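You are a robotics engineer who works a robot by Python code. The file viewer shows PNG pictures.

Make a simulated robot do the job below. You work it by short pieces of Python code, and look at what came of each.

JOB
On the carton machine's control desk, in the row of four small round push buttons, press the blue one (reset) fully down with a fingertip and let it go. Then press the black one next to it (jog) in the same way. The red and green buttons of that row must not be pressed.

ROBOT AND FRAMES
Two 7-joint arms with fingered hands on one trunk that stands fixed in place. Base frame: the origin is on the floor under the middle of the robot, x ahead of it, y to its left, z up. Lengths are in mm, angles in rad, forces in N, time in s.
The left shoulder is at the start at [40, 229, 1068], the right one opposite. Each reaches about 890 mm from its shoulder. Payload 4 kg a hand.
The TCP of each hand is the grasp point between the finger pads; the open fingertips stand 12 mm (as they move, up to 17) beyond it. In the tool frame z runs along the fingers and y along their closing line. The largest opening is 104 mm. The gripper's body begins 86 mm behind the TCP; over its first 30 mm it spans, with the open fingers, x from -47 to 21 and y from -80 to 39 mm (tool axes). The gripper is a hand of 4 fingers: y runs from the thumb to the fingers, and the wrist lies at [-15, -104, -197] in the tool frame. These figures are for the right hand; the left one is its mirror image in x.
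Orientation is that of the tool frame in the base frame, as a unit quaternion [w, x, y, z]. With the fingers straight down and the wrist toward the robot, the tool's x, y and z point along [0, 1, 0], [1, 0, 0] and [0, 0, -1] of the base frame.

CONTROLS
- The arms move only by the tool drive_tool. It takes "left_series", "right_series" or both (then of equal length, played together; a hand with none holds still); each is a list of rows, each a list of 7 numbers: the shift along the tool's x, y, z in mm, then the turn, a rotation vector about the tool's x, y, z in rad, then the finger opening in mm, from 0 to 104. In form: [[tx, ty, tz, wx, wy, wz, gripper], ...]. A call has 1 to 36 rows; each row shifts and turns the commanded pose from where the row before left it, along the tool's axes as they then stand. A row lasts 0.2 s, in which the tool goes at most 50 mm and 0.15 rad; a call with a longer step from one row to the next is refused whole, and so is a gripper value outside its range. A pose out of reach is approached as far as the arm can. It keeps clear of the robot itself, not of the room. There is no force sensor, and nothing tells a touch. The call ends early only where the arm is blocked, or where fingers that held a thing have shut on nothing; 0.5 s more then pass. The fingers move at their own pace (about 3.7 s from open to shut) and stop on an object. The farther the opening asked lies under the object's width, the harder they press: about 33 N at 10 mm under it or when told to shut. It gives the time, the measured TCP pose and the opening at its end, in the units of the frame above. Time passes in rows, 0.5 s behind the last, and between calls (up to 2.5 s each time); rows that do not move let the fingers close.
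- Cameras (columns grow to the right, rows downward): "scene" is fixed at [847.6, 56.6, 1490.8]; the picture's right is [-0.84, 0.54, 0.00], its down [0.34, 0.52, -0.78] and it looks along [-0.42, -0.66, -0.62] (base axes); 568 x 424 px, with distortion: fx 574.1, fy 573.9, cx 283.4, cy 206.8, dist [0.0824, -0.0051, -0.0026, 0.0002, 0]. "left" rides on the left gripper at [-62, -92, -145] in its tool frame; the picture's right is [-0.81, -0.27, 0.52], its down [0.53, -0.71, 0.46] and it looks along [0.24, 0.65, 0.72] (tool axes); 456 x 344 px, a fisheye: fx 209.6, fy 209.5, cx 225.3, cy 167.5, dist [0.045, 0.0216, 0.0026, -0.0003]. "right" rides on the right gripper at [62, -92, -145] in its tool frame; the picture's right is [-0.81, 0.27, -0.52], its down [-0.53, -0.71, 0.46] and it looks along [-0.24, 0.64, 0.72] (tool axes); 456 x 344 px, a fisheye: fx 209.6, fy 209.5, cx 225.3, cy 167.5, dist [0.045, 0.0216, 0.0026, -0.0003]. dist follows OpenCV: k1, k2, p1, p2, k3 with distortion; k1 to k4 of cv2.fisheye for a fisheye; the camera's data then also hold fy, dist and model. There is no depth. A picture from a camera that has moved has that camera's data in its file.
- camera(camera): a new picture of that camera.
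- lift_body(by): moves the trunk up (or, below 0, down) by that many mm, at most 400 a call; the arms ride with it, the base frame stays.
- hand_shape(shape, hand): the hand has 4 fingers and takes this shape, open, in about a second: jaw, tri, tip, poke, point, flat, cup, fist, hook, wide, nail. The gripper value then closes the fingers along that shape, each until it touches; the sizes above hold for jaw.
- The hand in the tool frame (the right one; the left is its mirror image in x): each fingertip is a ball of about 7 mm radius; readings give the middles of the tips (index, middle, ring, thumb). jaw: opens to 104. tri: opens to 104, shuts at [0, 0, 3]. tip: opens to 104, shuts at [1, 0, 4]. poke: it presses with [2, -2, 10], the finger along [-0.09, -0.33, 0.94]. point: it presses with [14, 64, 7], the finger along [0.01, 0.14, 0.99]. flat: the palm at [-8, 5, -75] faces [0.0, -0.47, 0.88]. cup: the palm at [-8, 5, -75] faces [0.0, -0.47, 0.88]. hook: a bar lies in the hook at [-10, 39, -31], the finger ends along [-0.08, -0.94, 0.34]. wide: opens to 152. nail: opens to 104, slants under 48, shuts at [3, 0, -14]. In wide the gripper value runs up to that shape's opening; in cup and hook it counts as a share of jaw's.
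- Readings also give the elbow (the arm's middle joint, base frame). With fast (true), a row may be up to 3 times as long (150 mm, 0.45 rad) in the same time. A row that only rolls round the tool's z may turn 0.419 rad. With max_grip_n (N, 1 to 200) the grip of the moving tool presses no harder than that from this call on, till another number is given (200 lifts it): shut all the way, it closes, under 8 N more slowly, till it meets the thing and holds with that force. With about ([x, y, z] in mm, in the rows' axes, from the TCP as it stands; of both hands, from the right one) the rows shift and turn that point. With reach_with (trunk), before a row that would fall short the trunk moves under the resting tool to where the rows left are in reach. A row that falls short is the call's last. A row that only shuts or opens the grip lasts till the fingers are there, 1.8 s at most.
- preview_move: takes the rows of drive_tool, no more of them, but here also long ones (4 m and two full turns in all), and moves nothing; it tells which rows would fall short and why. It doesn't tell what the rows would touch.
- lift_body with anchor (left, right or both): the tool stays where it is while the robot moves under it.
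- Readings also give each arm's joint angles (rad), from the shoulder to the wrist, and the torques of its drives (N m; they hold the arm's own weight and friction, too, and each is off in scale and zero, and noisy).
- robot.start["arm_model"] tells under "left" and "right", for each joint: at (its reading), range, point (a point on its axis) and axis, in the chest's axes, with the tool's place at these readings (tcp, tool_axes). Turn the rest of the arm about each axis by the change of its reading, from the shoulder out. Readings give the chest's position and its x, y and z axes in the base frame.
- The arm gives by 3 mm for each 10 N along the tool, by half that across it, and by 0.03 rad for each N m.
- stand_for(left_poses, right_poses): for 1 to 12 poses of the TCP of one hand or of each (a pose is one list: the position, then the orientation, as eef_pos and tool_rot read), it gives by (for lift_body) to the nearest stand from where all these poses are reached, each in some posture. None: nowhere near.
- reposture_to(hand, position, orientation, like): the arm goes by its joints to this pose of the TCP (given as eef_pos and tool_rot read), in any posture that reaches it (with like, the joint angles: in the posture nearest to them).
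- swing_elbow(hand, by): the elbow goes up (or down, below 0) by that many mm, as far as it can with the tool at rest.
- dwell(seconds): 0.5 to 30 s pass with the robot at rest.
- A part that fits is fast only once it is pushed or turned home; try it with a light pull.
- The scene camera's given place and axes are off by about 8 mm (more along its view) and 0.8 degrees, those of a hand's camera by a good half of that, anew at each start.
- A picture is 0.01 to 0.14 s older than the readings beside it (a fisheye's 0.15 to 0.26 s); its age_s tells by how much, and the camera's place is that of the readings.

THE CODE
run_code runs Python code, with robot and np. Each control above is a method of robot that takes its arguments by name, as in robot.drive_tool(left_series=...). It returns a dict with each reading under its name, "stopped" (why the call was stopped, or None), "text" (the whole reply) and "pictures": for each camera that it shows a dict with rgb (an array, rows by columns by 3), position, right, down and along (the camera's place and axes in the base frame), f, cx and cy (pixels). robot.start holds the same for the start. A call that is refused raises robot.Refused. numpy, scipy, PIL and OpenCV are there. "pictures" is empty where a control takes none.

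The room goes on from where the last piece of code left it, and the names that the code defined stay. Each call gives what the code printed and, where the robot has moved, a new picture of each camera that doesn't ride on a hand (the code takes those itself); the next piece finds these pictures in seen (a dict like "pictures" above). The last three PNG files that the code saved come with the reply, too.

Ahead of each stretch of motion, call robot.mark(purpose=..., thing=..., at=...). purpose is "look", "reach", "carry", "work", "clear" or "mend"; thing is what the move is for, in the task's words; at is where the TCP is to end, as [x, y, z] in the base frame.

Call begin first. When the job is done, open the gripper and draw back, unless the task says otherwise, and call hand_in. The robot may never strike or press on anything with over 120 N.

Request:
begin()

```text
The code runs in /workdir/runs/start0.
time: 0.0
left_eef_pos: [449.0, -66.9, 1057.5]
left_tool_rot: [-0.001, 0.706, 0.708, 0.001]
left_opening: 103.8
left_shape: jaw
left_fingertips: [[-6.1, 58.5, 3.1], [11.3, 59.4, 4.8], [28.5, 59.9, 0.4], [0.3, -58.6, 2.6]]
left_joint angles: [1.993, 0.178, -1.403, 1.857, -1.765, 1.756, -1.499]
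left_joint torques: [15.45, 1.97, 6.61, -2.43, -0.5, -0.03, 0.11]
left_elbow: [349.5, 261.8, 1214.6]
right_eef_pos: [412.8, -470.9, 975.8]
right_tool_rot: [-0.002, 0.708, 0.706, 0.002]
right_opening: 103.7
right_shape: jaw
right_fingertips: [[5.4, 59.2, 2.7], [-10.9, 58.7, 3.9], [-27.4, 58.6, 0.3], [-0.1, -58.7, 1.1]]
right_joint angles: [0.55, 2.077, -0.529, 2.121, 1.761, -0.787, 0.363]
right_joint torques: [5.09, 16.11, 5.35, -3.43, -0.15, 0.55, -0.07]
right_elbow: [-16.8, -536.9, 1212.3]
trunk travel left (down, up): [-273.0, 234.0]
chest position: [13.2, 0.8, 1068.3]
chest axes: [[0.9999, 0.0002, -0.0134], [-0.0002, 1.0, 0.0], [0.0134, 0.0, 0.9999]]
at 0 s; pictures: scene
```

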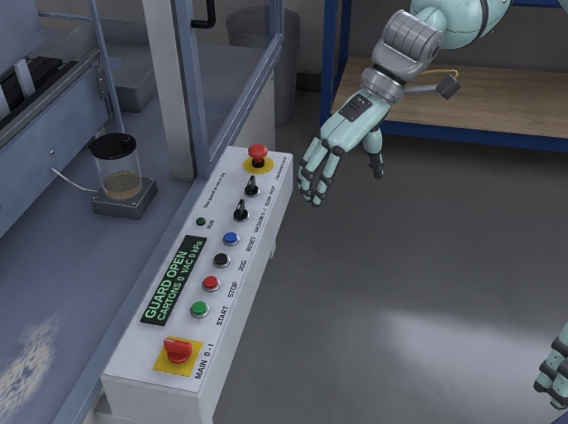

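```python
from PIL import Image
import cv2, json
print(robot.start.keys())
print(robot.start['arm_model'])
P={}
for c in ['scene','left','right']:
    r=robot.camera(camera=c)
    p=r['pictures'][c]; P[c]=p
    print(c,{k:v for k,v in p.items() if k!='rgb'})
    im=Image.fromarray(p['rgb']); im=im.resize((im.width*2,im.height*2),Image.LANCZOS); im.save(c+'.png')
```

```text
dict_keys(['stopped', 'text', 'time', 'left_eef_pos', 'left_tool_rot', 'left_opening', 'left_shape', 'left_fingertips', 'left_joint angles', 'left_joint torques', 'left_elbow', 'right_eef_pos', 'right_tool_rot', 'right_opening', 'right_shape', 'right_fingertips', 'right_joint angles', 'right_joint torques', 'right_elbow', 'trunk travel left (down, up)', 'chest position', 'chest axes', 'pictures', 'arm_model'])
{'left': {'at': [1.99229, 0.17733, -1.40324, 1.85651, -1.764, 1.75545, -1.49889], 'range': [[-1.15192, 2.96706], [-0.40143, 2.56563], [-2.56563, 2.56563], [0.03491, 2.51327], [-2.86234, 2.86234], [-2.00713, 2.00713], [-3.00197, 3.00197]], 'point': [[25.7, 158.0, 0.7], [25.7, 228.9, 0.7], [118.0, 247.2, 43.6], [336.0, 260.2, 150.4], [345.8, 158.0, 174.4], [309.9, -52.4, 195.5], [344.2, -52.3, 152.5]], 'axis': [[0.0, -1.0, 0.0], [-0.4213, 0.0, 0.9069], [-0.8927, -0.1764, -0.4147], [0.442, -0.1641, -0.8818], [0.1677, 0.9809, -0.0985], [0.7799, -0.0709, 0.6219], [-0.6236, -0.002, 0.7817]], 'slides': [False, False, False, False, False, False, False], 'tcp': [419.7, -67.0, 1.2], 'tool_axes': [[-0.0021, 1.0, 0.0009], [0.9996, 0.0021, 0.0276], [0.0276, 0.001, -0.9996]]}, 'right': {'at': [0.54978, 2.07729, -0.52796, 2.12023, 1.76069, -0.78662, 0.36355], 'range': [[-1.15192, 2.96706], [-0.40143, 2.56563], [-2.56563, 2.56563], [0.03491, 2.51327], [-2.86234, 2.86234], [-2.00713, 2.00713], [-3.00197, 3.00197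]], 'point': [[25.7, -157.9, 0.7], [25.7, -228.9, 0.7], [-1.0, -319.2, 43.1], [-34.1, -537.6, 144.7], [71.3, -539.1, 142.8], [277.0, -485.8, 113.0], [311.3, -485.8, 70.0]], 'axis': [[0.0, -1.0, 0.0], [-0.8456, 0.0, -0.5338], [-0.2589, -0.8745, 0.4102], [0.0228, 0.419, 0.9077], [0.9587, 0.2483, -0.1387], [0.2741, -0.9368, 0.2176], [0.6234, 0.0008, -0.7819]], 'slides': [False, False, False, False, False, False, False], 'tcp': [386.8, -470.4, -81.2], 'tool_axes': [[0.0042, 1.0, 0.0044], [0.9996, -0.0043, 0.0273], [0.0273, 0.0042, -0.9996]]}}
scene {'position': array([ 847.6,   56.6, 1490.8]), 'right': array([-0.8414,  0.5404,  0.    ]), 'down': array([ 0.3369,  0.5245, -0.782 ]), 'along': array([-0.4226, -0.6579, -0.6233]), 'f': 574.1, 'cx': 283.4, 'cy': 206.8, 'fy': 573.9, 'dist': array([ 0.0824, -0.0051, -0.0026,  0.0002,  0.    ]), 'model': 'radial', 'age_s': 0.091}
left {'position': array([ 357.9, -129.7, 1201.8]), 'right': array([-0.2724, -0.8098, -0.5197]), 'down': array([-0.714 ,  0.5321, -0.4549]), 'along': array([ 0.6449,  0.2472, -0.7232]), 'f': 209.6, 'cx': 225.3, 'cy': 167.5, 'fy': 209.5, 'dist': array([ 0.045 ,  0.0216,  0.0026, -0.0003]), 'model': 'fisheye', 'age_s': 0.187}
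right {'position': array([ 322.5, -408.2, 1121. ]), 'right': array([ 0.2721, -0.8139,  0.5134]), 'down': array([-0.7147, -0.5281, -0.4585]), 'along': array([ 0.6443, -0.2422, -0.7255]), 'f': 209.6, 'cx': 225.3, 'cy': 167.5, 'fy': 209.5, 'dist': array([ 0.045 ,  0.0216,  0.0026, -0.0003]), 'model': 'fisheye', 'age_s': 0.245}
at 0 s; pictures: scene.png, left.png, right.png
```

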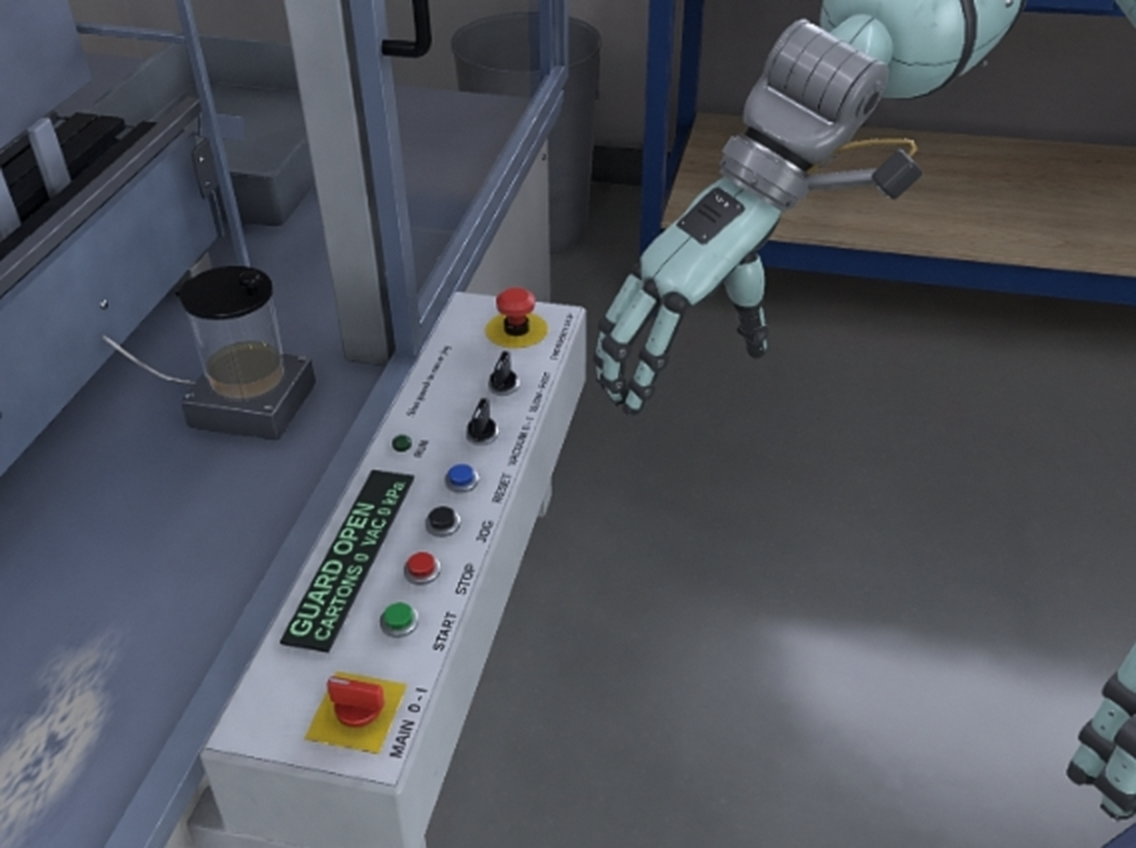

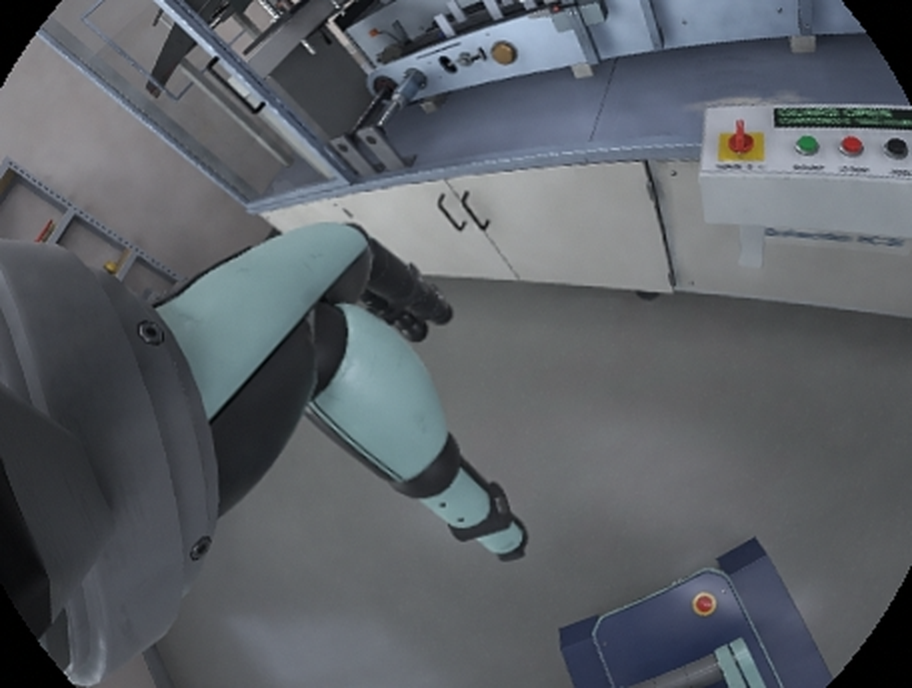

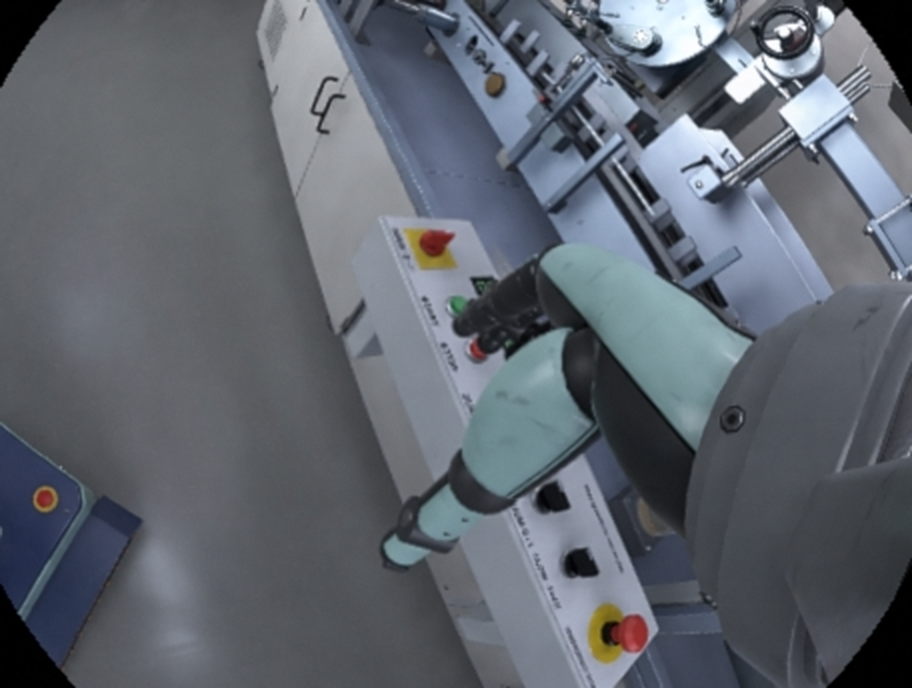

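```python
def crop(p,box,s,name):
    im=Image.fromarray(p['rgb']).crop(box); im=im.resize((im.width*s,im.height*s),Image.BICUBIC); im.save(name)
crop(P['scene'],(140,130,310,400),4,'a.png')
crop(P['left'],(340,40,456,120),8,'b.png')
crop(P['right'],(180,100,340,344),4,'c.png')
```

```text
at 0 s; pictures: a.png, b.png, c.png
```

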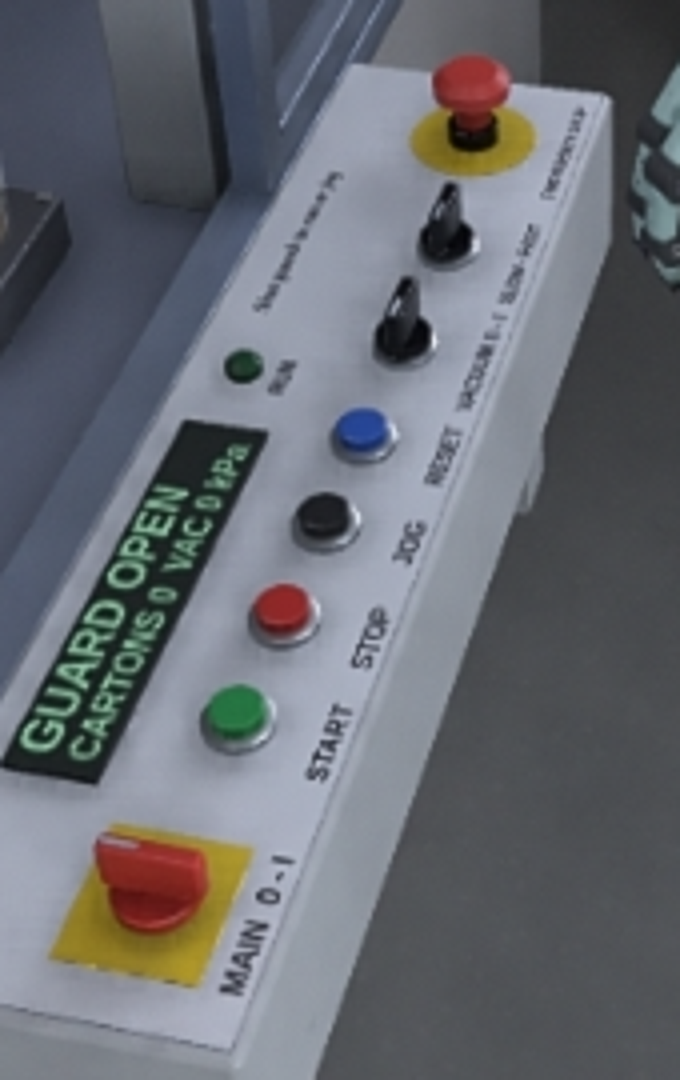

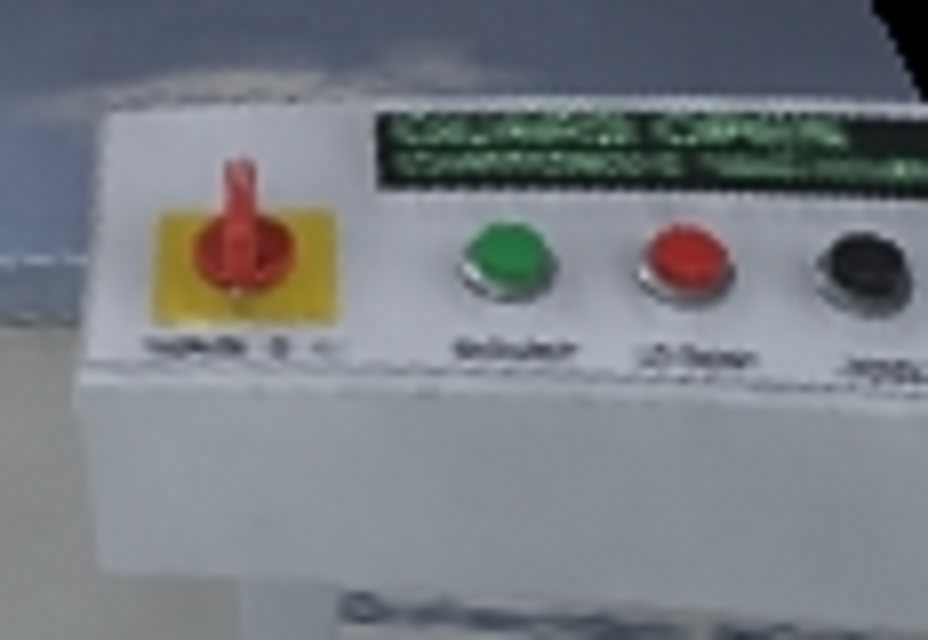

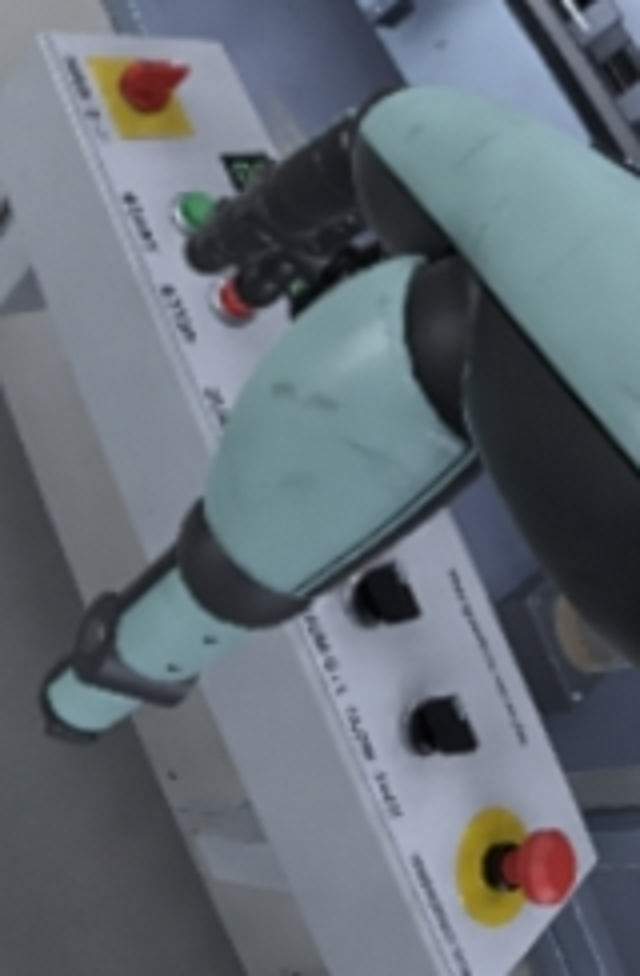

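```python
from scipy.spatial.transform import Rotation as Rot
from scipy.optimize import least_squares
def K(p): return np.array([[p['f'],0,p['cx']],[0,p['fy'],p['cy']],[0,0,1.]])
def RC(p):
    M=np.array([p['right'],p['down'],p['along']]).T
    u,s,vt=np.linalg.svd(M); return u@vt
def ray(p,uv):
    a=np.array(uv,float).reshape(1,1,2)
    if p['model']=='fisheye': n=cv2.fisheye.undistortPoints(a,K(p),np.array(p['dist'],float))
    else: n=cv2.undistortPoints(a,K(p),np.array(p['dist'],float))
    d=RC(p)@np.array([*n.ravel(),1]); return np.array(p['position'],float),d/np.linalg.norm(d)
def proj(p,X):
    X=np.atleast_2d(np.array(X,float)); c=(X-p['position'])@RC(p)
    if p['model']=='fisheye': uv,_=cv2.fisheye.projectPoints(c.reshape(-1,1,3),np.zeros(3),np.zeros(3),K(p),np.array(p['dist'],float))
    else: uv,_=cv2.projectPoints(c.reshape(-1,1,3),np.zeros(3),np.zeros(3),K(p),np.array(p['dist'],float))
    return uv.reshape(-1,2)
def tri(rs):
    A=np.zeros((3,3));b=np.zeros(3)
    for o,d in rs:
        M=np.eye(3)-np.outer(d,d);A+=M;b+=M@o
    X=np.linalg.solve(A,b)
    return X,[round(float(np.linalg.norm(np.cross(X-o,d))),1) for o,d in rs]
S=lambda x,y:(140+x/4-.5,130+y/4-.5)
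L=lambda x,y:(340+x/8-.5,40+y/8-.5)
Rr=lambda x,y:(180+x/4-.5,100+y/4-.5)
obs={'green':{'scene':S(237,707),'left':L(510,252),'right':Rr(199,208)},
'red':{'scene':S(283,604),'left':L(688,254),'right':Rr(238,296)},
'black':{'scene':S(324,511),'left':L(866,261)},
'blue':{'scene':S(361,426)},
'y_nl':{'scene':S(198,987),'left':L(153,323),'right':Rr(87,57)},
'y_nr':{'scene':S(252,846),'left':L(335,322),'right':Rr(121,139)},
'y_fr':{'scene':S(113,823),'left':L(333,210),'right':Rr(194,135)},
'y_fl':{'scene':S(50,958),'left':L(161,213)},
'disp_nl':{'scene':S(97,785),'left':L(378,190),'right':Rr(221,155)},
'disp_fl':{'scene':S(1,768),'left':L(376,114)},
'estop':{'scene':S(471,76),'right':Rr(553,866)},
'ydisc':{'scene':S(474,140),'right':Rr(495,866)},
'c_nl':{'scene':S(232,1050),'left':L(84,368),'right':Rr(42,34)},
'c_fl':{'scene':(205/2-.5,750/2-.5),'left':L(104,110),'right':Rr(220,42)},
'c_fr':{'scene':S(352,64),'right':Rr(597,858)},
}
X={}
for k,o in obs.items():
    if len(o)>1:
        X[k],e=tri([ray(P[c],uv) for c,uv in o.items()]); print(k,X[k].round(1),e)
pl=np.array([X[k] for k in X if k[0] in 'ydc'])
u,s,vt=np.linalg.svd(pl-pl.mean(0)); print(vt,s,(pl-pl.mean(0))@vt[2])
def Rq(q): return Rot.from_quat([q[1],q[2],q[3],q[0]])
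st=robot.start
for h in ['left','right']:
    tips=np.array(st[h+'_eef_pos'])+Rq(st[h+'_tool_rot']).apply(st[h+'_fingertips'])
    print(h,proj(P['scene'],tips)*2+1,proj(P[h],tips)*2+1)
```

```text
green [ 638.2 -504.8  822.6] [6.4, 6.4, 4.9]
red [ 599.9 -541.3  824.3] [7.1, 6.7, 5.5]
black [ 564.4 -572.5  832.7] [6.5, 6.5]
y_nl [ 701.1 -410.8  811.6] [3.9, 5.8, 4.3]
y_nr [ 659.8 -451.3  812.8] [5.7, 7.0, 5.3]
y_fr [ 697.4 -488.6  813.1] [5.3, 6.2, 5.4]
y_fl [ 738.6 -444.6  819.4] [2.8, 2.8]
disp_nl [ 695.5 -508.   812.8] [5.7, 6.2, 4.6]
disp_fl [ 722.3 -530.5  821. ] [3.5, 3.5]
estop [ 373.2 -771.6  866.1] [9.9, 9.9]
ydisc [ 373.1 -770.7  830.3] [8.5, 8.5]
c_nl [ 701.4 -382.6  809.3] [4.7, 6.8, 6.0]
c_fl [ 799.  -479.6  809.2] [4.6, 6.7, 6.0]
c_fr [ 391.  -867.2  826.9] [10.6, 10.6]
[[-0.67093362 -0.74088011  0.03073661]
 [-0.7413887   0.67101292 -0.00919039]
 [ 0.01381569  0.02895392  0.99948527]] [628.30379654 141.0704887   11.00311749] [-0.77932206 -1.32225387 -1.59658644  6.55882856 -2.42772411  5.49933943
  3.01730351 -2.20919455 -3.76256278 -2.97782769]
left [[1074.21782125  785.58317655]
 [1107.90935432  820.56315305]
 [1148.17749965  848.20961056]
 [1256.86247179  677.96655903]] [[431.93560093 317.67073957]
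 [407.290767   335.80452836]
 [377.56588049 348.38094137]
 [496.49360511 545.45246999]]
right [[614.81019208 420.67715557]
 [602.6966849  410.00597482]
 [590.37917707 394.50036863]
 [738.58939018 363.00258767]] [[473.79279895 319.21058049]
 [496.7162405  337.61734815]
 [524.45642984 351.01988145]
 [409.12059542 547.99685453]]
at 0 s; pictures: none, as the robot has not moved
```

```python
o,d=ray(P['scene'],obs['blue']['scene']); 
print(o+d*(829-o[2])/d[2])
robot.mark(purpose='reach',thing='blue (reset) button',at=[527,-610,900])
r=robot.hand_shape(shape='poke',hand='right'); print(r['text'])
def rows_to(r,pos,R1,n,g,ease=True):
    p0=np.array(r['right_eef_pos'],float); R0=Rq(r['right_tool_rot'])
    rv=(R0.inv()*R1).as_rotvec(); rows=[]; pp,Rp=p0,R0
    for i in range(1,n+1):
        t=i/n; s=t*t*(3-2*t) if ease else t
        p=p0+(np.array(pos)-p0)*s; R=R0*Rot.from_rotvec(rv*s)
        rows.append([*map(float,Rp.inv().apply(p-pp)),*map(float,(Rp.inv()*R).as_rotvec()),g]); pp,Rp=p,R
    return rows
Rdown=Rot.from_matrix(np.array([[0,1,0],[1,0,0],[0,0,-1.]]).T)
for yaw in [0,-25,-45]:
  for tilt in [0,-10,-19]:
    R1=Rot.from_euler('z',yaw,degrees=True)*Rdown*Rot.from_euler('x',tilt,degrees=True)
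    rows=rows_to(r,[527,-610,900],R1,10,0)
    rows.append([*map(float,R1.inv().apply([0,0,-80])),0,0,0,0])
    rows.append([*map(float,R1.inv().apply([37,37,0])),0,0,0,0])
    print(yaw,tilt,R1.apply([-0.09,-0.33,0.94]).round(2),robot.preview_move(right_series=rows)['text'])
p1=robot.camera(camera='right')['pictures']['right']
crop(p1,(0,0,456,344),2,'a.png')
```

```text
[ 521.375889   -623.76750582  829.        ]
time: 1.6
left_eef_pos: [449.5, -66.8, 1057.5]
left_tool_rot: [-0.001, 0.706, 0.708, 0.001]
left_opening: 103.8
left_shape: jaw
left_fingertips: [[-6.1, 58.5, 3.1], [11.3, 59.4, 4.8], [28.5, 59.9, 0.4], [0.3, -58.6, 2.6]]
left_joint angles: [1.991, 0.178, -1.403, 1.855, -1.765, 1.756, -1.501]
left_joint torques: [14.96, 2.06, 6.39, -2.3, -0.44, -0.02, 0.14]
left_elbow: [349.5, 261.8, 1214.6]
right_eef_pos: [413.2, -470.5, 974.7]
right_tool_rot: [-0.002, 0.709, 0.705, 0.002]
right_opening: 0.0
right_shape: poke
right_fingertips: [[1.1, 11.2, 5.9], [-9.0, -3.1, -44.7], [-25.0, -6.5, -53.2], [36.8, 39.9, -31.2]]
right_joint angles: [0.552, 2.077, -0.532, 2.121, 1.761, -0.785, 0.365]
right_joint torques: [5.03, 16.5, 5.38, -3.49, -0.21, 0.56, -0.06]
right_elbow: [-16.8, -536.9, 1212.3]
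trunk travel left (down, up): [-273.0, 234.0]
chest position: [13.1, 0.8, 1068.3]
chest axes: [[0.9999, 0.0002, -0.0133], [-0.0002, 1.0, 0.0], [0.0133, 0.0, 0.9999]]
0 0 [-0.33 -0.09 -0.94] every row is in reach
right fingertips at the last pose, as now bent (base frame): [[573.0, -572.0, 816.0], [559.0, -582.0, 867.0], [555.0, -598.0, 875.0], [602.0, -536.0, 853.0]]
0 -10 [-0.16 -0.09 -0.98] every row is in reach
right fingertips at the last pose, as now bent (base frame): [[574.0, -572.0, 818.0], [551.0, -582.0, 866.0], [546.0, -598.0, 873.0], [596.0, -536.0, 859.0]]
0 -19 [-0.01 -0.09 -1.  ] every row is in reach
right fingertips at the last pose, as now bent (base frame): [[574.0, -572.0, 820.0], [545.0, -582.0, 863.0], [538.0, -598.0, 870.0], [590.0, -536.0, 864.0]]
-25 0 [-0.34  0.06 -0.94] every row is in reach
right fingertips at the last pose, as now bent (base frame): [[573.0, -577.0, 816.0], [556.0, -580.0, 867.0], [545.0, -593.0, 875.0], [614.0, -557.0, 853.0]]
-25 -10 [-0.18 -0.01 -0.98] every row is in reach
right fingertips at the last pose, as now bent (base frame): [[573.0, -577.0, 818.0], [549.0, -577.0, 866.0], [537.0, -589.0, 873.0], [609.0, -554.0, 859.0]]
-25 -19 [-0.04 -0.08 -1.  ] every row is in reach
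right fingertips at the last pose, as now bent (base frame): [[574.0, -577.0, 820.0], [542.0, -574.0, 863.0], [530.0, -586.0, 870.0], [603.0, -551.0, 864.0]]
-45 0 [-0.3   0.17 -0.94] every row is in reach
right fingertips at the last pose, as now bent (base frame): [[571.0, -580.0, 816.0], [554.0, -577.0, 867.0], [539.0, -586.0, 875.0], [616.0, -575.0, 853.0]]
-45 -10 [-0.18  0.05 -0.98] every row is in reach
right fingertips at the last pose, as now bent (base frame): [[571.0, -581.0, 818.0], [548.0, -572.0, 866.0], [533.0, -580.0, 873.0], [612.0, -571.0, 859.0]]
-45 -19 [-0.07 -0.06 -1.  ] every row is in reach
right fingertips at the last pose, as now bent (base frame): [[572.0, -581.0, 820.0], [543.0, -567.0, 863.0], [527.0, -574.0, 870.0], [608.0, -567.0, 864.0]]
at 2 s; pictures: scene, a.png
```

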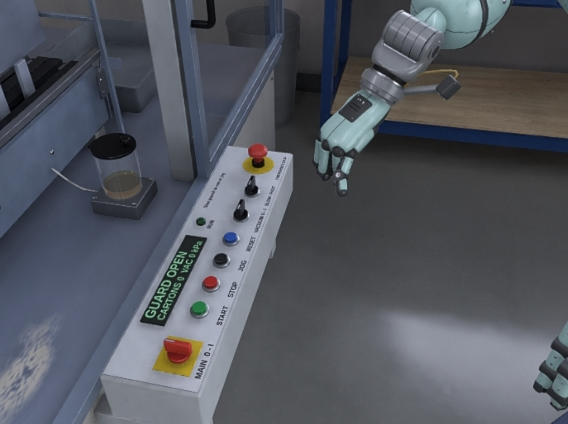

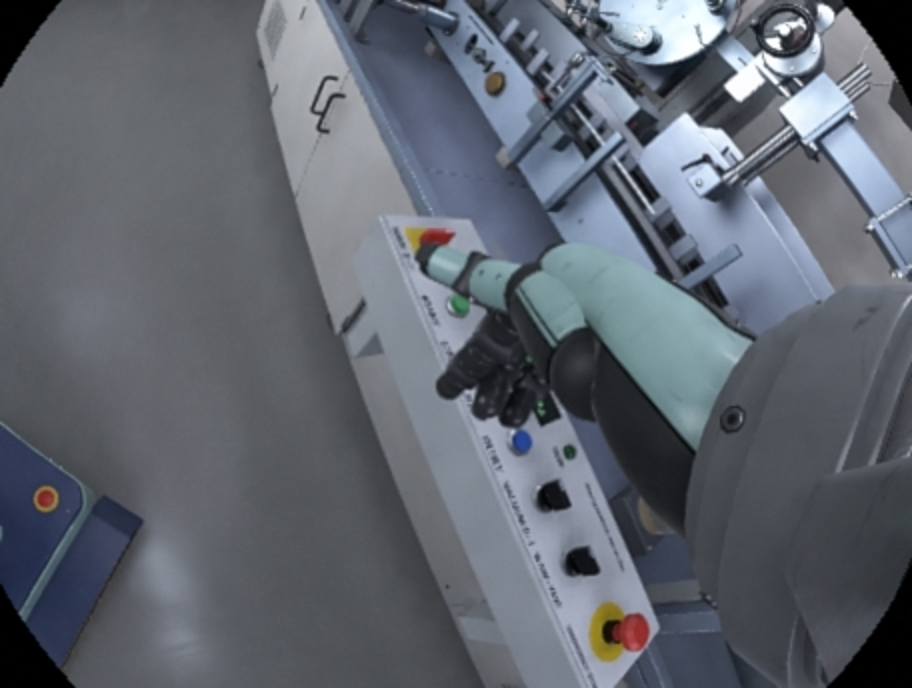

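```python
c=robot.camera(camera='right'); print(c['text'], c.keys())
p1=c['pictures']['right']
s1=robot.camera(camera='scene')['pictures']['scene']
crop(p1,(180,100,340,344),4,'a.png')
crop(s1,(290,80,410,220),6,'b.png')
print(robot.preview_move(right_series=[[0,0,0,0,0,0,0]]))
```

```text
taken dict_keys(['stopped', 'text', 'taken', 'pictures'])
{'stopped': None, 'text': 'every row is in reach\nright fingertips at the last pose, as now bent (base frame): [[422.0, -470.0, 970.0], [408.0, -480.0, 1021.0], [404.0, -496.0, 1029.0], [451.0, -434.0, 1007.0]]', 'every row is in reach': '', 'right fingertips at the last pose, as now bent (base frame)': [[422.0, -470.0, 970.0], [408.0, -480.0, 1021.0], [404.0, -496.0, 1029.0], [451.0, -434.0, 1007.0]], 'pictures': {}}
at 2 s; pictures: scene, a.png, b.png
```

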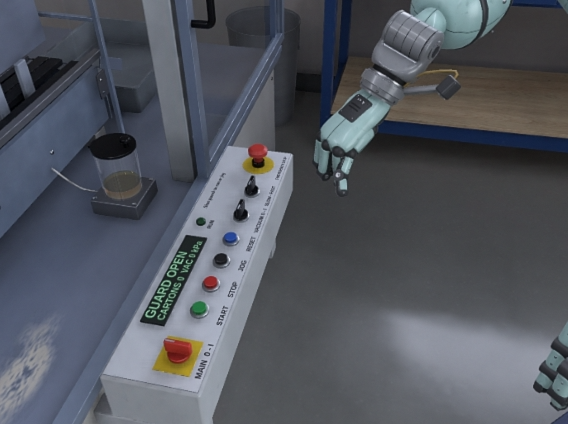

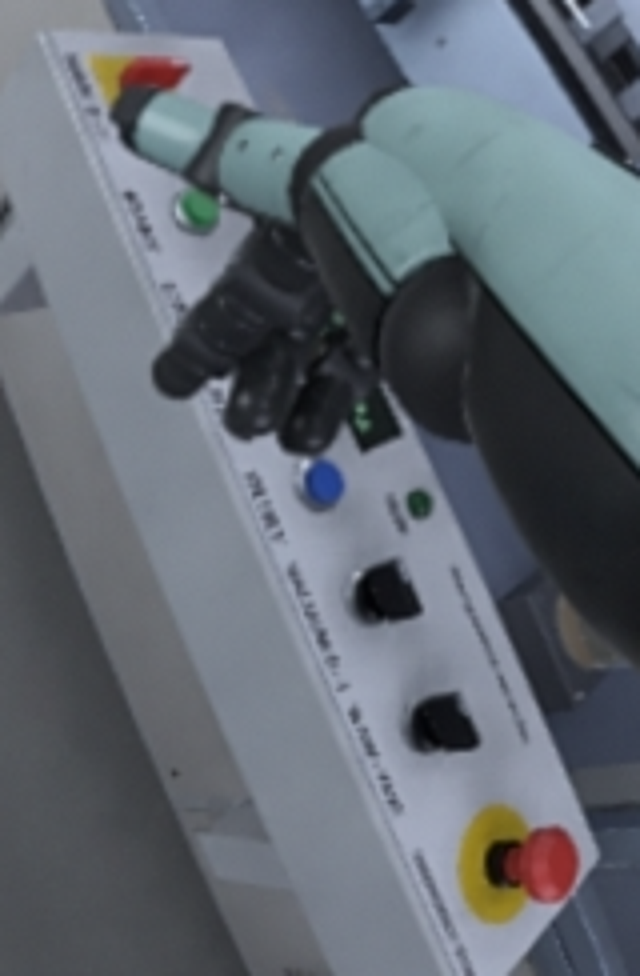

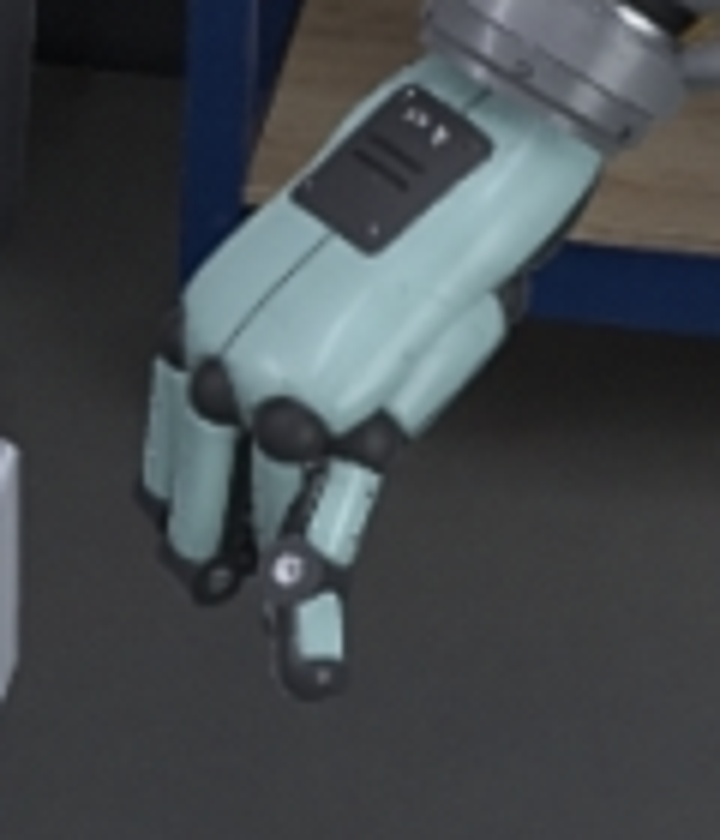

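```python
P['right1']=p1
obs['blue']['right1']=Rr(325,482)
obs['green']['right1']=Rr(201,209)
obs['run']={'scene':S(243,364),'right1':Rr(420,504)}
camid=lambda n:'scene' if n.startswith('scene') else ('left' if n.startswith('left') else 'right')
def adj(p,c):
    R=RC(p); R2=R@Rot.from_rotvec(c[3:]).as_matrix(); q=dict(p)
    q['position']=np.array(p['position'])+R@c[:3]; q['right'],q['down'],q['along']=R2.T; return q
def tipsB(r,h='right'): return np.array(r[h+'_eef_pos'])+Rq(r[h+'_tool_rot']).apply(r[h+'_fingertips'])
known=[('right',tipsB(st)[0],Rr(205,255),1.5),('right',tipsB(st)[3],Rr(70,712),2.5),
('right1',np.array([422.,-470,970]),Rr(176,374),1.2),
('scene',tipsB(st)[0],(633/2-.5,404/2-.5),1.5),('scene',tipsB(st)[3],(757/2-.5,348/2-.5),1.5),
('scene',tipsB(st,'left')[0],(1080/2-.5,773/2-.5),2.5),
('left',tipsB(st,'left')[0],(441/2-.5,313/2-.5),1.5),('left',tipsB(st,'left')[3],(511/2-.5,543/2-.5),2.5)]
def BA(obs,known,verbose=True):
    names=[k for k in obs if len(obs[k])>1]
    X0=np.array([tri([ray(P[c],uv) for c,uv in obs[k].items()])[0] for k in names])
    cams=['scene','left','right']
    def f(v):
        C={c:v[6*i:6*i+6] for i,c in enumerate(cams)}; Xs=v[18:].reshape(-1,3); res=[]
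        Q={n:adj(P[n],C[camid(n)]) for n in P}
        for k,x in zip(names,Xs):
            for c,uv in obs[k].items(): res+=list((proj(Q[c],x)[0]-uv)/0.6)
        for c,x,uv,s in known: res+=list((proj(Q[c],x)[0]-uv)/s)
        for c in cams:
            s=1 if c=='scene' else .6
            res+=list(C[c][:3]/(np.array([5,5,9])*s))+list(C[c][3:]/(0.009*s))
        return np.array(res)
    sol=least_squares(f,np.r_[np.zeros(18),X0.ravel()],loss='soft_l1',x_scale=np.r_[np.tile([1,1,1,.002,.002,.002],3),np.ones(X0.size)])
    C={c:sol.x[6*i:6*i+6] for i,c in enumerate(cams)}; XX=dict(zip(names,sol.x[18:].reshape(-1,3)))
    if verbose:
        for c in C: print(c,C[c][:3].round(1),np.degrees(C[c][3:]).round(2))
        for k in XX: print(k,XX[k].round(1),[float(np.linalg.norm(proj(adj(P[c],C[camid(c)]),XX[k])[0]-uv).round(1)) for c,uv in obs[k].items()])
        for c,x,uv,s in known: print(c,(proj(adj(P[c],C[camid(c)]),x)[0]-uv).round(1))
    return C,XX
C,XX=BA(obs,known)
```

```text
scene [-1.3 -5.3 -6.2] [-1.24 -0.73 -0.19]
left [-4.8  0.7 -0.9] [-0.26  0.22  0.01]
right [ 3.6 -1.6 -2.4] [ 0.18  0.14 -0.07]
green [ 652.5 -512.3  808.9] [0.2, 0.4, 0.6, 0.5]
red [ 613.5 -550.5  809.6] [0.4, 0.1, 0.4]
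black [ 575.1 -589.7  809.5] [0.2, 0.2]
blue [ 536.8 -628.8  809.4] [0.0, 0.0]
y_nl [ 715.8 -413.   800. ] [0.2, 0.1, 0.4]
y_nr [ 674.  -455.9  800.3] [0.4, 0.5, 0.3]
y_fr [ 713.  -493.9  800.4] [0.1, 0.2, 0.0]
y_fl [ 754.6 -452.2  799.8] [0.2, 0.5]
disp_nl [ 711.1 -514.   800. ] [0.1, 0.3, 0.4]
disp_fl [ 738.4 -542.   799.9] [0.3, 0.7]
estop [ 380.  -800.4  839.9] [0.3, 0.3]
ydisc [ 379.7 -801.1  800.4] [0.1, 0.1]
c_nl [ 716.  -384.5  798.3] [0.3, 0.5, 0.8]
c_fl [ 816.3 -483.3  797.7] [0.3, 0.4, 0.4]
c_fr [ 399.5 -899.5  799.2] [0.1, 0.1]
run [ 560.1 -701.2  803.4] [0.0, 0.0]
right [ 1.6 -1.9]
right [ 2.  -3.1]
right1 [-3.3  9.7]
scene [-1.  -0.3]
scene [-1.2 -1.1]
scene [ 2.1 -1.9]
left [-0.7  0.7]
left [-1.6 -1.4]
at 2 s; pictures: none, as the robot has not moved
```

```python
known=[k for k in known if k[0]!='right1']
C,XX=BA(obs,known,False); print(XX['blue'],XX['black'])
Rp=Rot.from_euler('z',-45,degrees=True)*Rdown*Rot.from_euler('x',-14,degrees=True)
tipc=np.array([2.6,0.3,3.4])
tgt=XX['blue']+[0,0,7+55]-Rp.apply(tipc); print(tgt)
rows=rows_to(r,tgt,Rp,11,0)
print(robot.preview_move(right_series=rows)['text'])
robot.mark(purpose='reach',thing='blue (reset) button',at=[float(v) for v in tgt])
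r=robot.drive_tool(right_series=rows); print(r['text']); r2=r
P['right2']=robot.camera(camera='right')['pictures']['right']
P['scene2']=robot.camera(camera='scene')['pictures']['scene']
crop(P['right2'],(0,0,456,344),2,'a.png')
crop(P['scene2'],(160,90,310,330),4,'b.png')
```

```text
[ 537.82840749 -627.954311    811.56395799] [ 575.90504496 -589.28332568  811.12322463]
[ 535.20247937 -629.00533814  876.79038689]
every row is in reach
right fingertips at the last pose, as now bent (base frame): [[542.0, -637.0, 875.0], [517.0, -626.0, 921.0], [501.0, -633.0, 928.0], [581.0, -625.0, 918.0]]
time: 4.5
left_eef_pos: [449.0, -66.4, 1057.4]
left_tool_rot: [-0.001, 0.706, 0.708, 0.001]
left_opening: 103.8
left_shape: jaw
left_fingertips: [[-6.1, 58.5, 3.1], [11.3, 59.4, 4.8], [28.5, 59.9, 0.4], [0.3, -58.6, 2.6]]
left_joint angles: [1.993, 0.18, -1.401, 1.857, -1.763, 1.756, -1.501]
left_joint torques: [14.78, 2.48, 6.19, -2.33, -0.51, -0.04, 0.13]
left_elbow: [352.9, 261.6, 1213.3]
right_eef_pos: [534.6, -631.2, 876.5]
right_tool_rot: [0.113, 0.917, 0.379, 0.048]
right_opening: 0.0
right_shape: poke
right_fingertips: [[2.2, 0.0, 3.4], [-8.5, -4.1, -47.3], [-25.5, -6.9, -54.8], [5.8, -3.3, -41.6]]
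right_joint angles: [-0.405, 1.794, 0.159, 1.726, 0.803, -0.934, 1.435]
right_joint torques: [12.42, 20.98, 6.14, -2.45, -0.52, 0.27, -0.07]
right_elbow: [100.2, -562.6, 1127.6]
right joints allow a turn about the tool's z of: [1.92, -0.524]
trunk travel left (down, up): [-273.0, 234.0]
chest position: [15.1, 0.2, 1067.0]
chest axes: [[0.9999, 0.0002, -0.0133], [-0.0002, 1.0, 0.0003], [0.0133, -0.0003, 0.9999]]
at 4 s; pictures: scene, a.png, b.png
```

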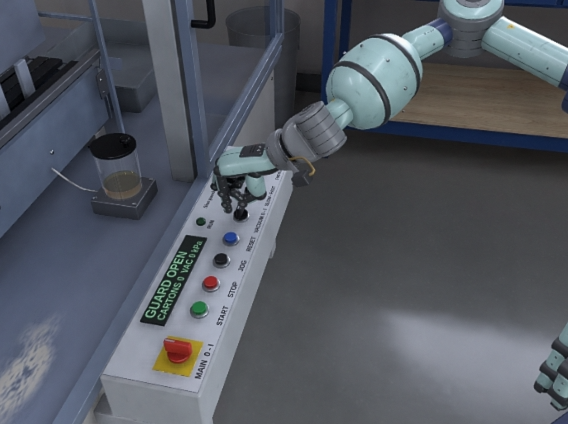

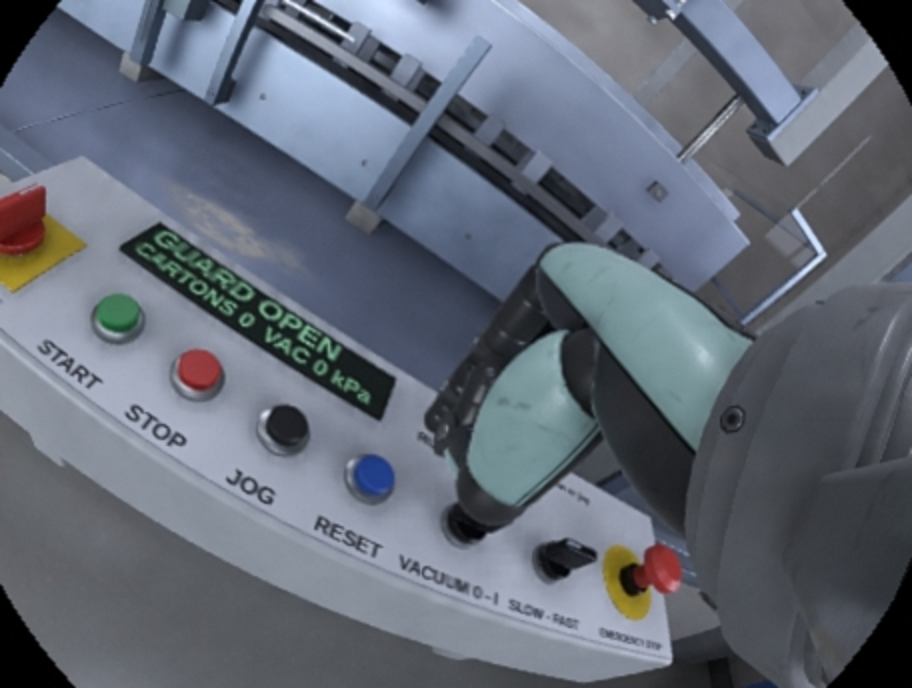

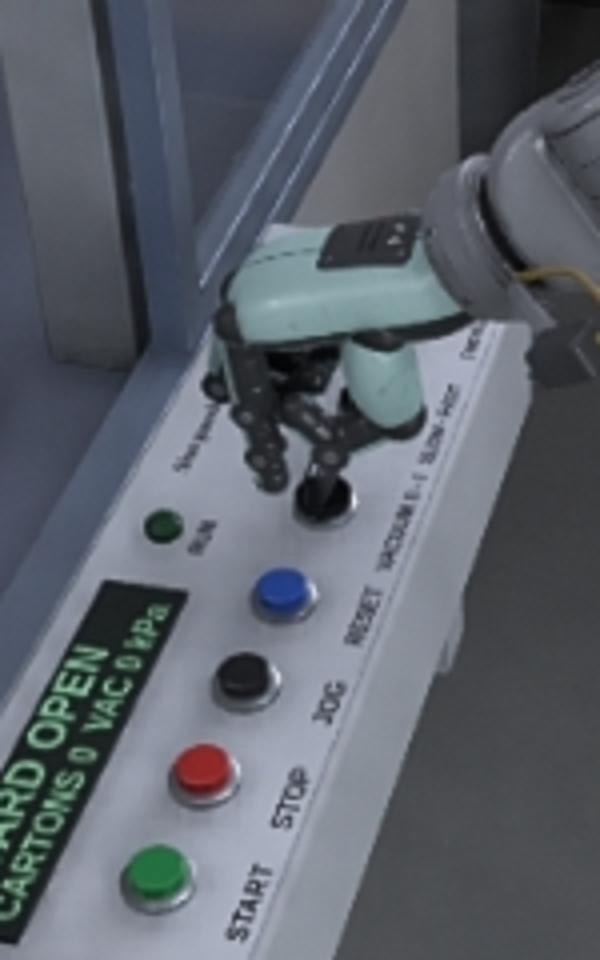

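```python
crop(P['right2'],(120,180,260,280),7,'a.png')
crop(P['right2'],(0,70,140,210),6,'b.png')
crop(P['scene2'],(205,170,275,275),9,'c.png')
print(proj(adj(P['right2'],C['right']),[XX['blue'],XX['black'],tipsB(r)[0]]))
print(proj(adj(P['scene2'],C['scene']),[XX['blue'],XX['black'],tipsB(r)[0]]), tipsB(r))
print(P['right2']['position'],np.array(r['right_eef_pos'])+Rq(r['right_tool_rot']).apply([62,-92,-145]))
Pn=robot.camera(camera='right')['pictures']['right']; print(Pn['position'],Pn['age_s'])
def cen(p,uv,test,w=14):
    u,v=int(uv[0]),int(uv[1]); a=p['rgb'][v-w:v+w+1,u-w:u+w+1].astype(float); m=test(a); yy,xx=np.nonzero(m); return (xx.mean()+u-w,yy.mean()+v-w,m.sum())
bl=lambda a:(a[...,2]-a[...,0]>60)
print(cen(P['right2'],(187,237),bl),cen(Pn,(187,237),bl))
```

```text
[[183.52171775 237.389039  ]
 [138.71886314 213.07789373]
 [216.35067189 210.34955533]]
[[229.7271428  235.96663999]
 [220.53703938 257.41716624]
 [227.23268988 208.28642259]] [[ 536.7483539  -630.22747631  873.20777079]
 [ 517.55694981 -626.30110044  921.35404356]
 [ 502.3012609  -635.10104461  927.90499298]
 [ 529.21927625 -617.72615698  916.05494111]]
[ 490.6 -498.3  995.1] [ 490.32626333 -499.42132987  994.85209478]
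[ 490.6 -498.3  995.1] 0.226
(np.float64(186.79725085910653), np.float64(237.08591065292097), np.int64(291)) (np.float64(186.80505415162455), np.float64(237.1119133574007), np.int64(277))
at 4 s; pictures: a.png, b.png, c.png
```

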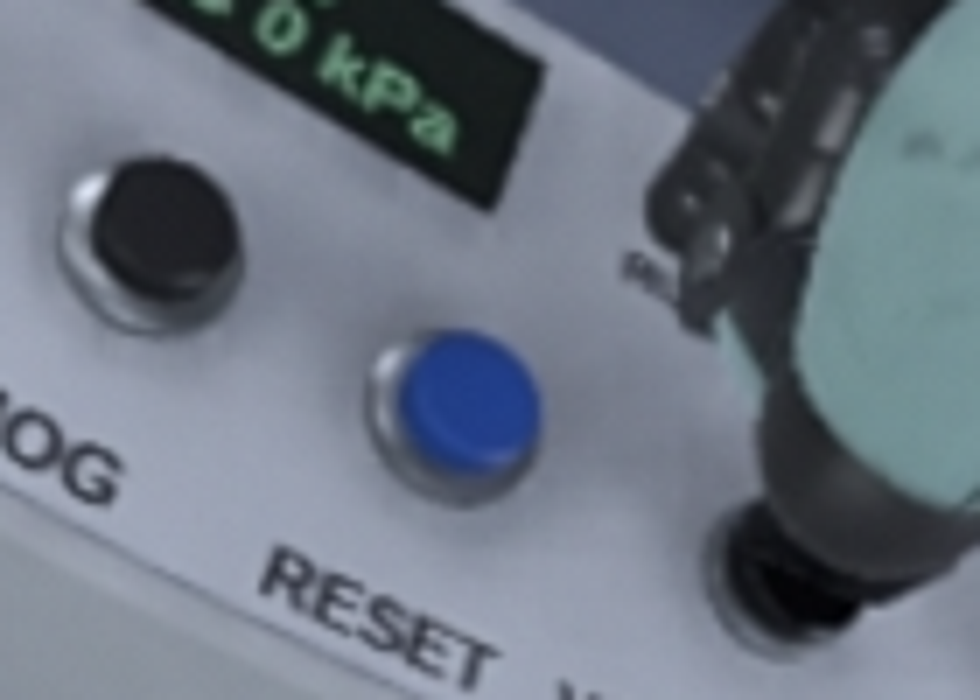

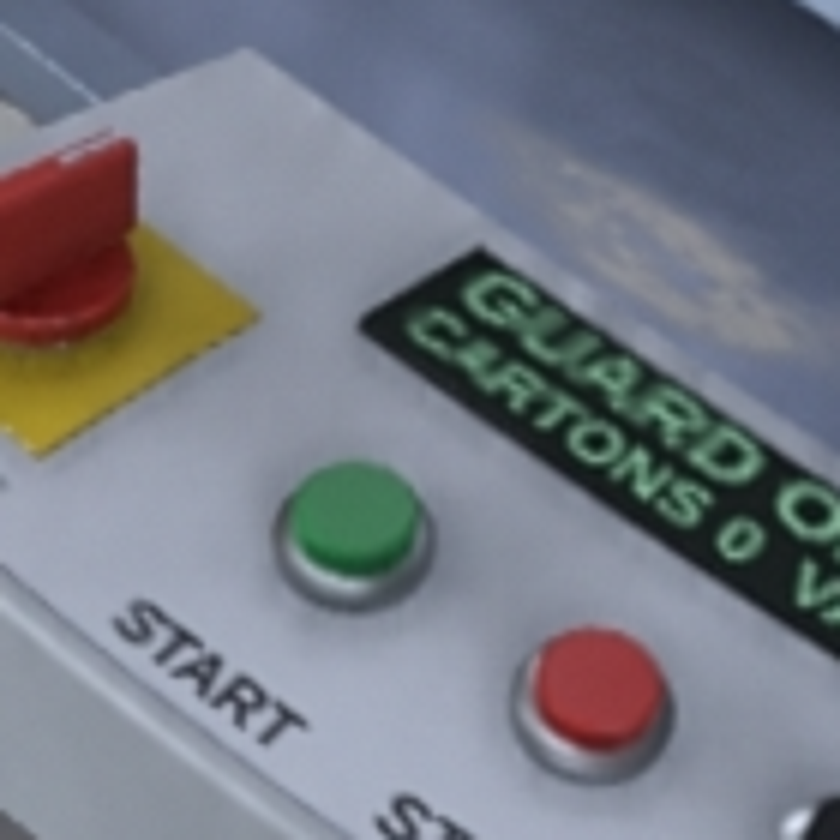

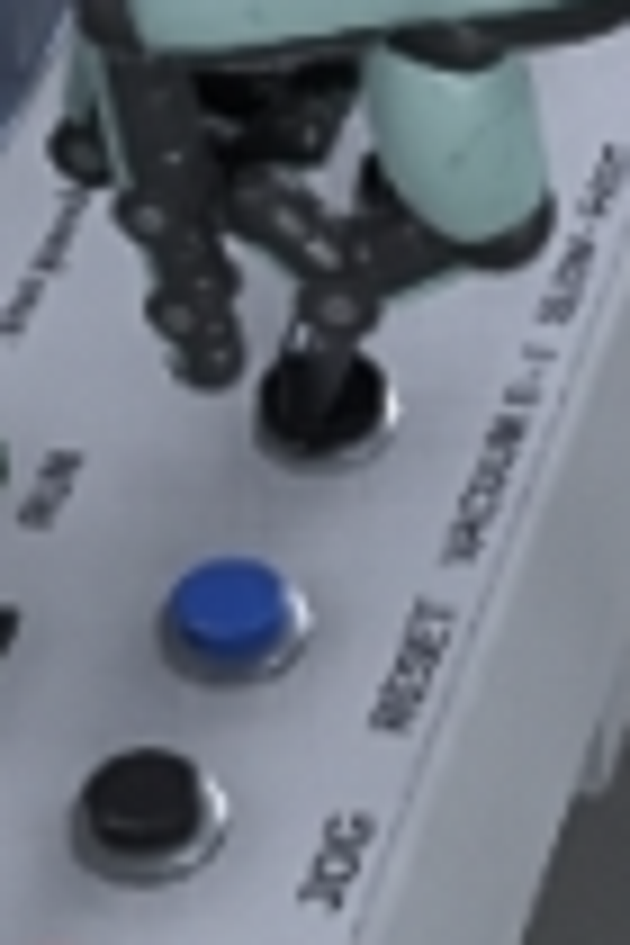

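```python
A=lambda x,y:(120+x/7-.5,180+y/7-.5)
B=lambda x,y:(0+x/6-.5,70+y/6-.5)
Cc=lambda x,y:(205+x/9-.5,170+y/9-.5)
obs['blue']['right2']=A(477,395); obs['black']['right2']=A(172,222)
obs['blue']['scene']=Cc(229,601); obs['black']['scene']=Cc(144,793)
obs['green']['right2']=B(356,510); obs['red']['right2']=B(602,681)
obs['y_nr']['right2']=B(38,457); obs['y_fr']['right2']=B(261,317)
obs['disp_nl']['right2']=B(357,324); obs['disp_fl']['right2']=B(481,244)
obs['disp_nr']={'right2':A(492,215),'scene':S(269,430),'right1':Rr(358,451)}
obs['disp_fr']={'right2':A(548,63),'scene':S(185,419),'right1':Rr(401,435)}
known+= [('right2',tipsB(r)[0],A(688,210),1.0),('scene2',tipsB(r)[0],Cc(210,355),0.7)]
C,XX=BA(obs,known)
print(np.linalg.norm(XX['blue']-XX['black']))
Q={n:adj(P[n],C[camid(n)]) for n in P}
def onz(p,uv,z):
    o,d=ray(p,uv); return o+d*(z-o[2])/d[2]
z=XX['blue'][2]
print('cap dia',np.linalg.norm(onz(Q['right2'],A(412,385),z)-onz(Q['right2'],A(542,408),z)))
print('sel top',tri([ray(Q['scene'],S(408,283)),ray(Q['right1'],Rr(420,605))]),tri([ray(Q['scene'],S(397,312)),ray(Q['right1'],Rr(398,565))]))
```

```text
scene [ -1.3  -2.1 -10.4] [-0.9  -0.78  0.27]
left [-5.2  0.8 -2.7] [ 0.    0.18 -0.16]
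right [ 1.8 -3.3 -7.8] [ 0.11  0.73 -0.15]
green [ 654.2 -513.9  812.5] [0.2, 0.5, 0.6, 0.6, 0.3]
red [ 614.9 -552.9  812.5] [0.2, 0.2, 0.7, 0.2]
black [ 575.9 -592.4  811.4] [0.1, 0.4, 0.2]
blue [ 536.7 -631.2  811.4] [0.2, 0.4, 0.3]
y_nl [ 718.  -414.6  802.8] [0.1, 0.3, 0.2]
y_nr [ 675.8 -457.   803.4] [0.6, 0.2, 0.4, 0.2]
y_fr [ 714.9 -496.6  803.1] [0.2, 0.2, 0.4, 0.3]
y_fl [ 756.8 -454.3  802.8] [0.2, 0.5]
disp_nl [ 713.1 -516.5  803.6] [0.4, 0.5, 0.2, 0.5]
disp_fl [ 740.4 -544.7  805.4] [1.3, 0.3, 0.8]
estop [ 377.6 -805.5  842.4] [0.0, 0.0]
ydisc [ 377.4 -806.5  802.5] [0.3, 0.3]
c_nl [ 718.3 -386.1  800.9] [0.3, 0.3, 1.2]
c_fl [ 818.4 -485.3  801.7] [0.3, 0.4, 0.4]
c_fr [ 397.  -905.3  802.5] [0.3, 0.3]
run [ 560.2 -704.6  806.7] [0.1, 0.1]
disp_nr [ 569.5 -655.7  805.6] [0.7, 1.1, 0.8]
disp_fr [ 598.1 -685.4  805.4] [0.1, 0.1, 0.3]
right [ 0.9 -0.4]
right [ 3.  -4.8]
scene [-0.7  0.6]
scene [-1.4 -0.4]
scene [ 2.5 -5.2]
left [-0.1  1.7]
left [-1.6 -1.5]
right2 [ 0.1 -0.9]
scene2 [-0.1  0.9]
55.15643839505354
cap dia 23.233311893450384
sel top (array([ 483.41438528, -684.16993148,  836.56318199]), [1.8, 1.8]) (array([ 498.27638144, -666.76831573,  836.79106834]), [0.8, 0.8])
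at 4 s; pictures: none, as the robot has not moved
```

```python
def rel(r,steps):
    R=Rq(r['right_tool_rot']); return [[*map(float,R.inv().apply(s)),0,0,0,0] for s in steps]
def show(r):
    print(r['stopped'],r['time'],r['right_eef_pos'],r['right_tool_rot'],r['right_fingertips'][0],'tip',tipsB(r)[0].round(1),r['right_joint torques'],r['chest position'])
d=XX['blue']+[0,0,7-8]-tipsB(r)[0]; print(d)
w=np.array([6,12,14,11,7,4,3,2.5,2,1.3]); w/=w.sum()
robot.mark(purpose='work',thing='blue (reset) button',at=[float(v) for v in np.array(r['right_eef_pos'])+d])
r=robot.drive_tool(right_series=rel(r,[d*k for k in w])); show(r2); show(r); r3=r
p3=robot.camera(camera='right')['pictures']['right']; s3=robot.camera(camera='scene')['pictures']['scene']
crop(p3,(130,150,270,250),7,'a.png'); crop(s3,(200,195,270,300),9,'b.png'); crop(p3,(0,0,456,344),2,'c.png')
```

```text
[ -0.06842632  -0.93517607 -62.77204753]
None 4.5 [534.6, -631.2, 876.5] [0.113, 0.917, 0.379, 0.048] [2.2, 0.0, 3.4] tip [ 536.7 -630.2  873.2] [12.42, 20.98, 6.14, -2.45, -0.52, 0.27, -0.07] [15.1, 0.2, 1067.0]
None 6.7 [535.3, -628.8, 819.7] [0.116, 0.917, 0.379, 0.049] [1.6, 1.2, 3.4] tip [ 537.9 -629.1  816.7] [9.37, 14.39, 4.14, -0.67, -0.1, 0.29, -0.04] [13.8, 1.1, 1067.1]
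at 7 s; pictures: scene, a.png, b.png, c.png
```

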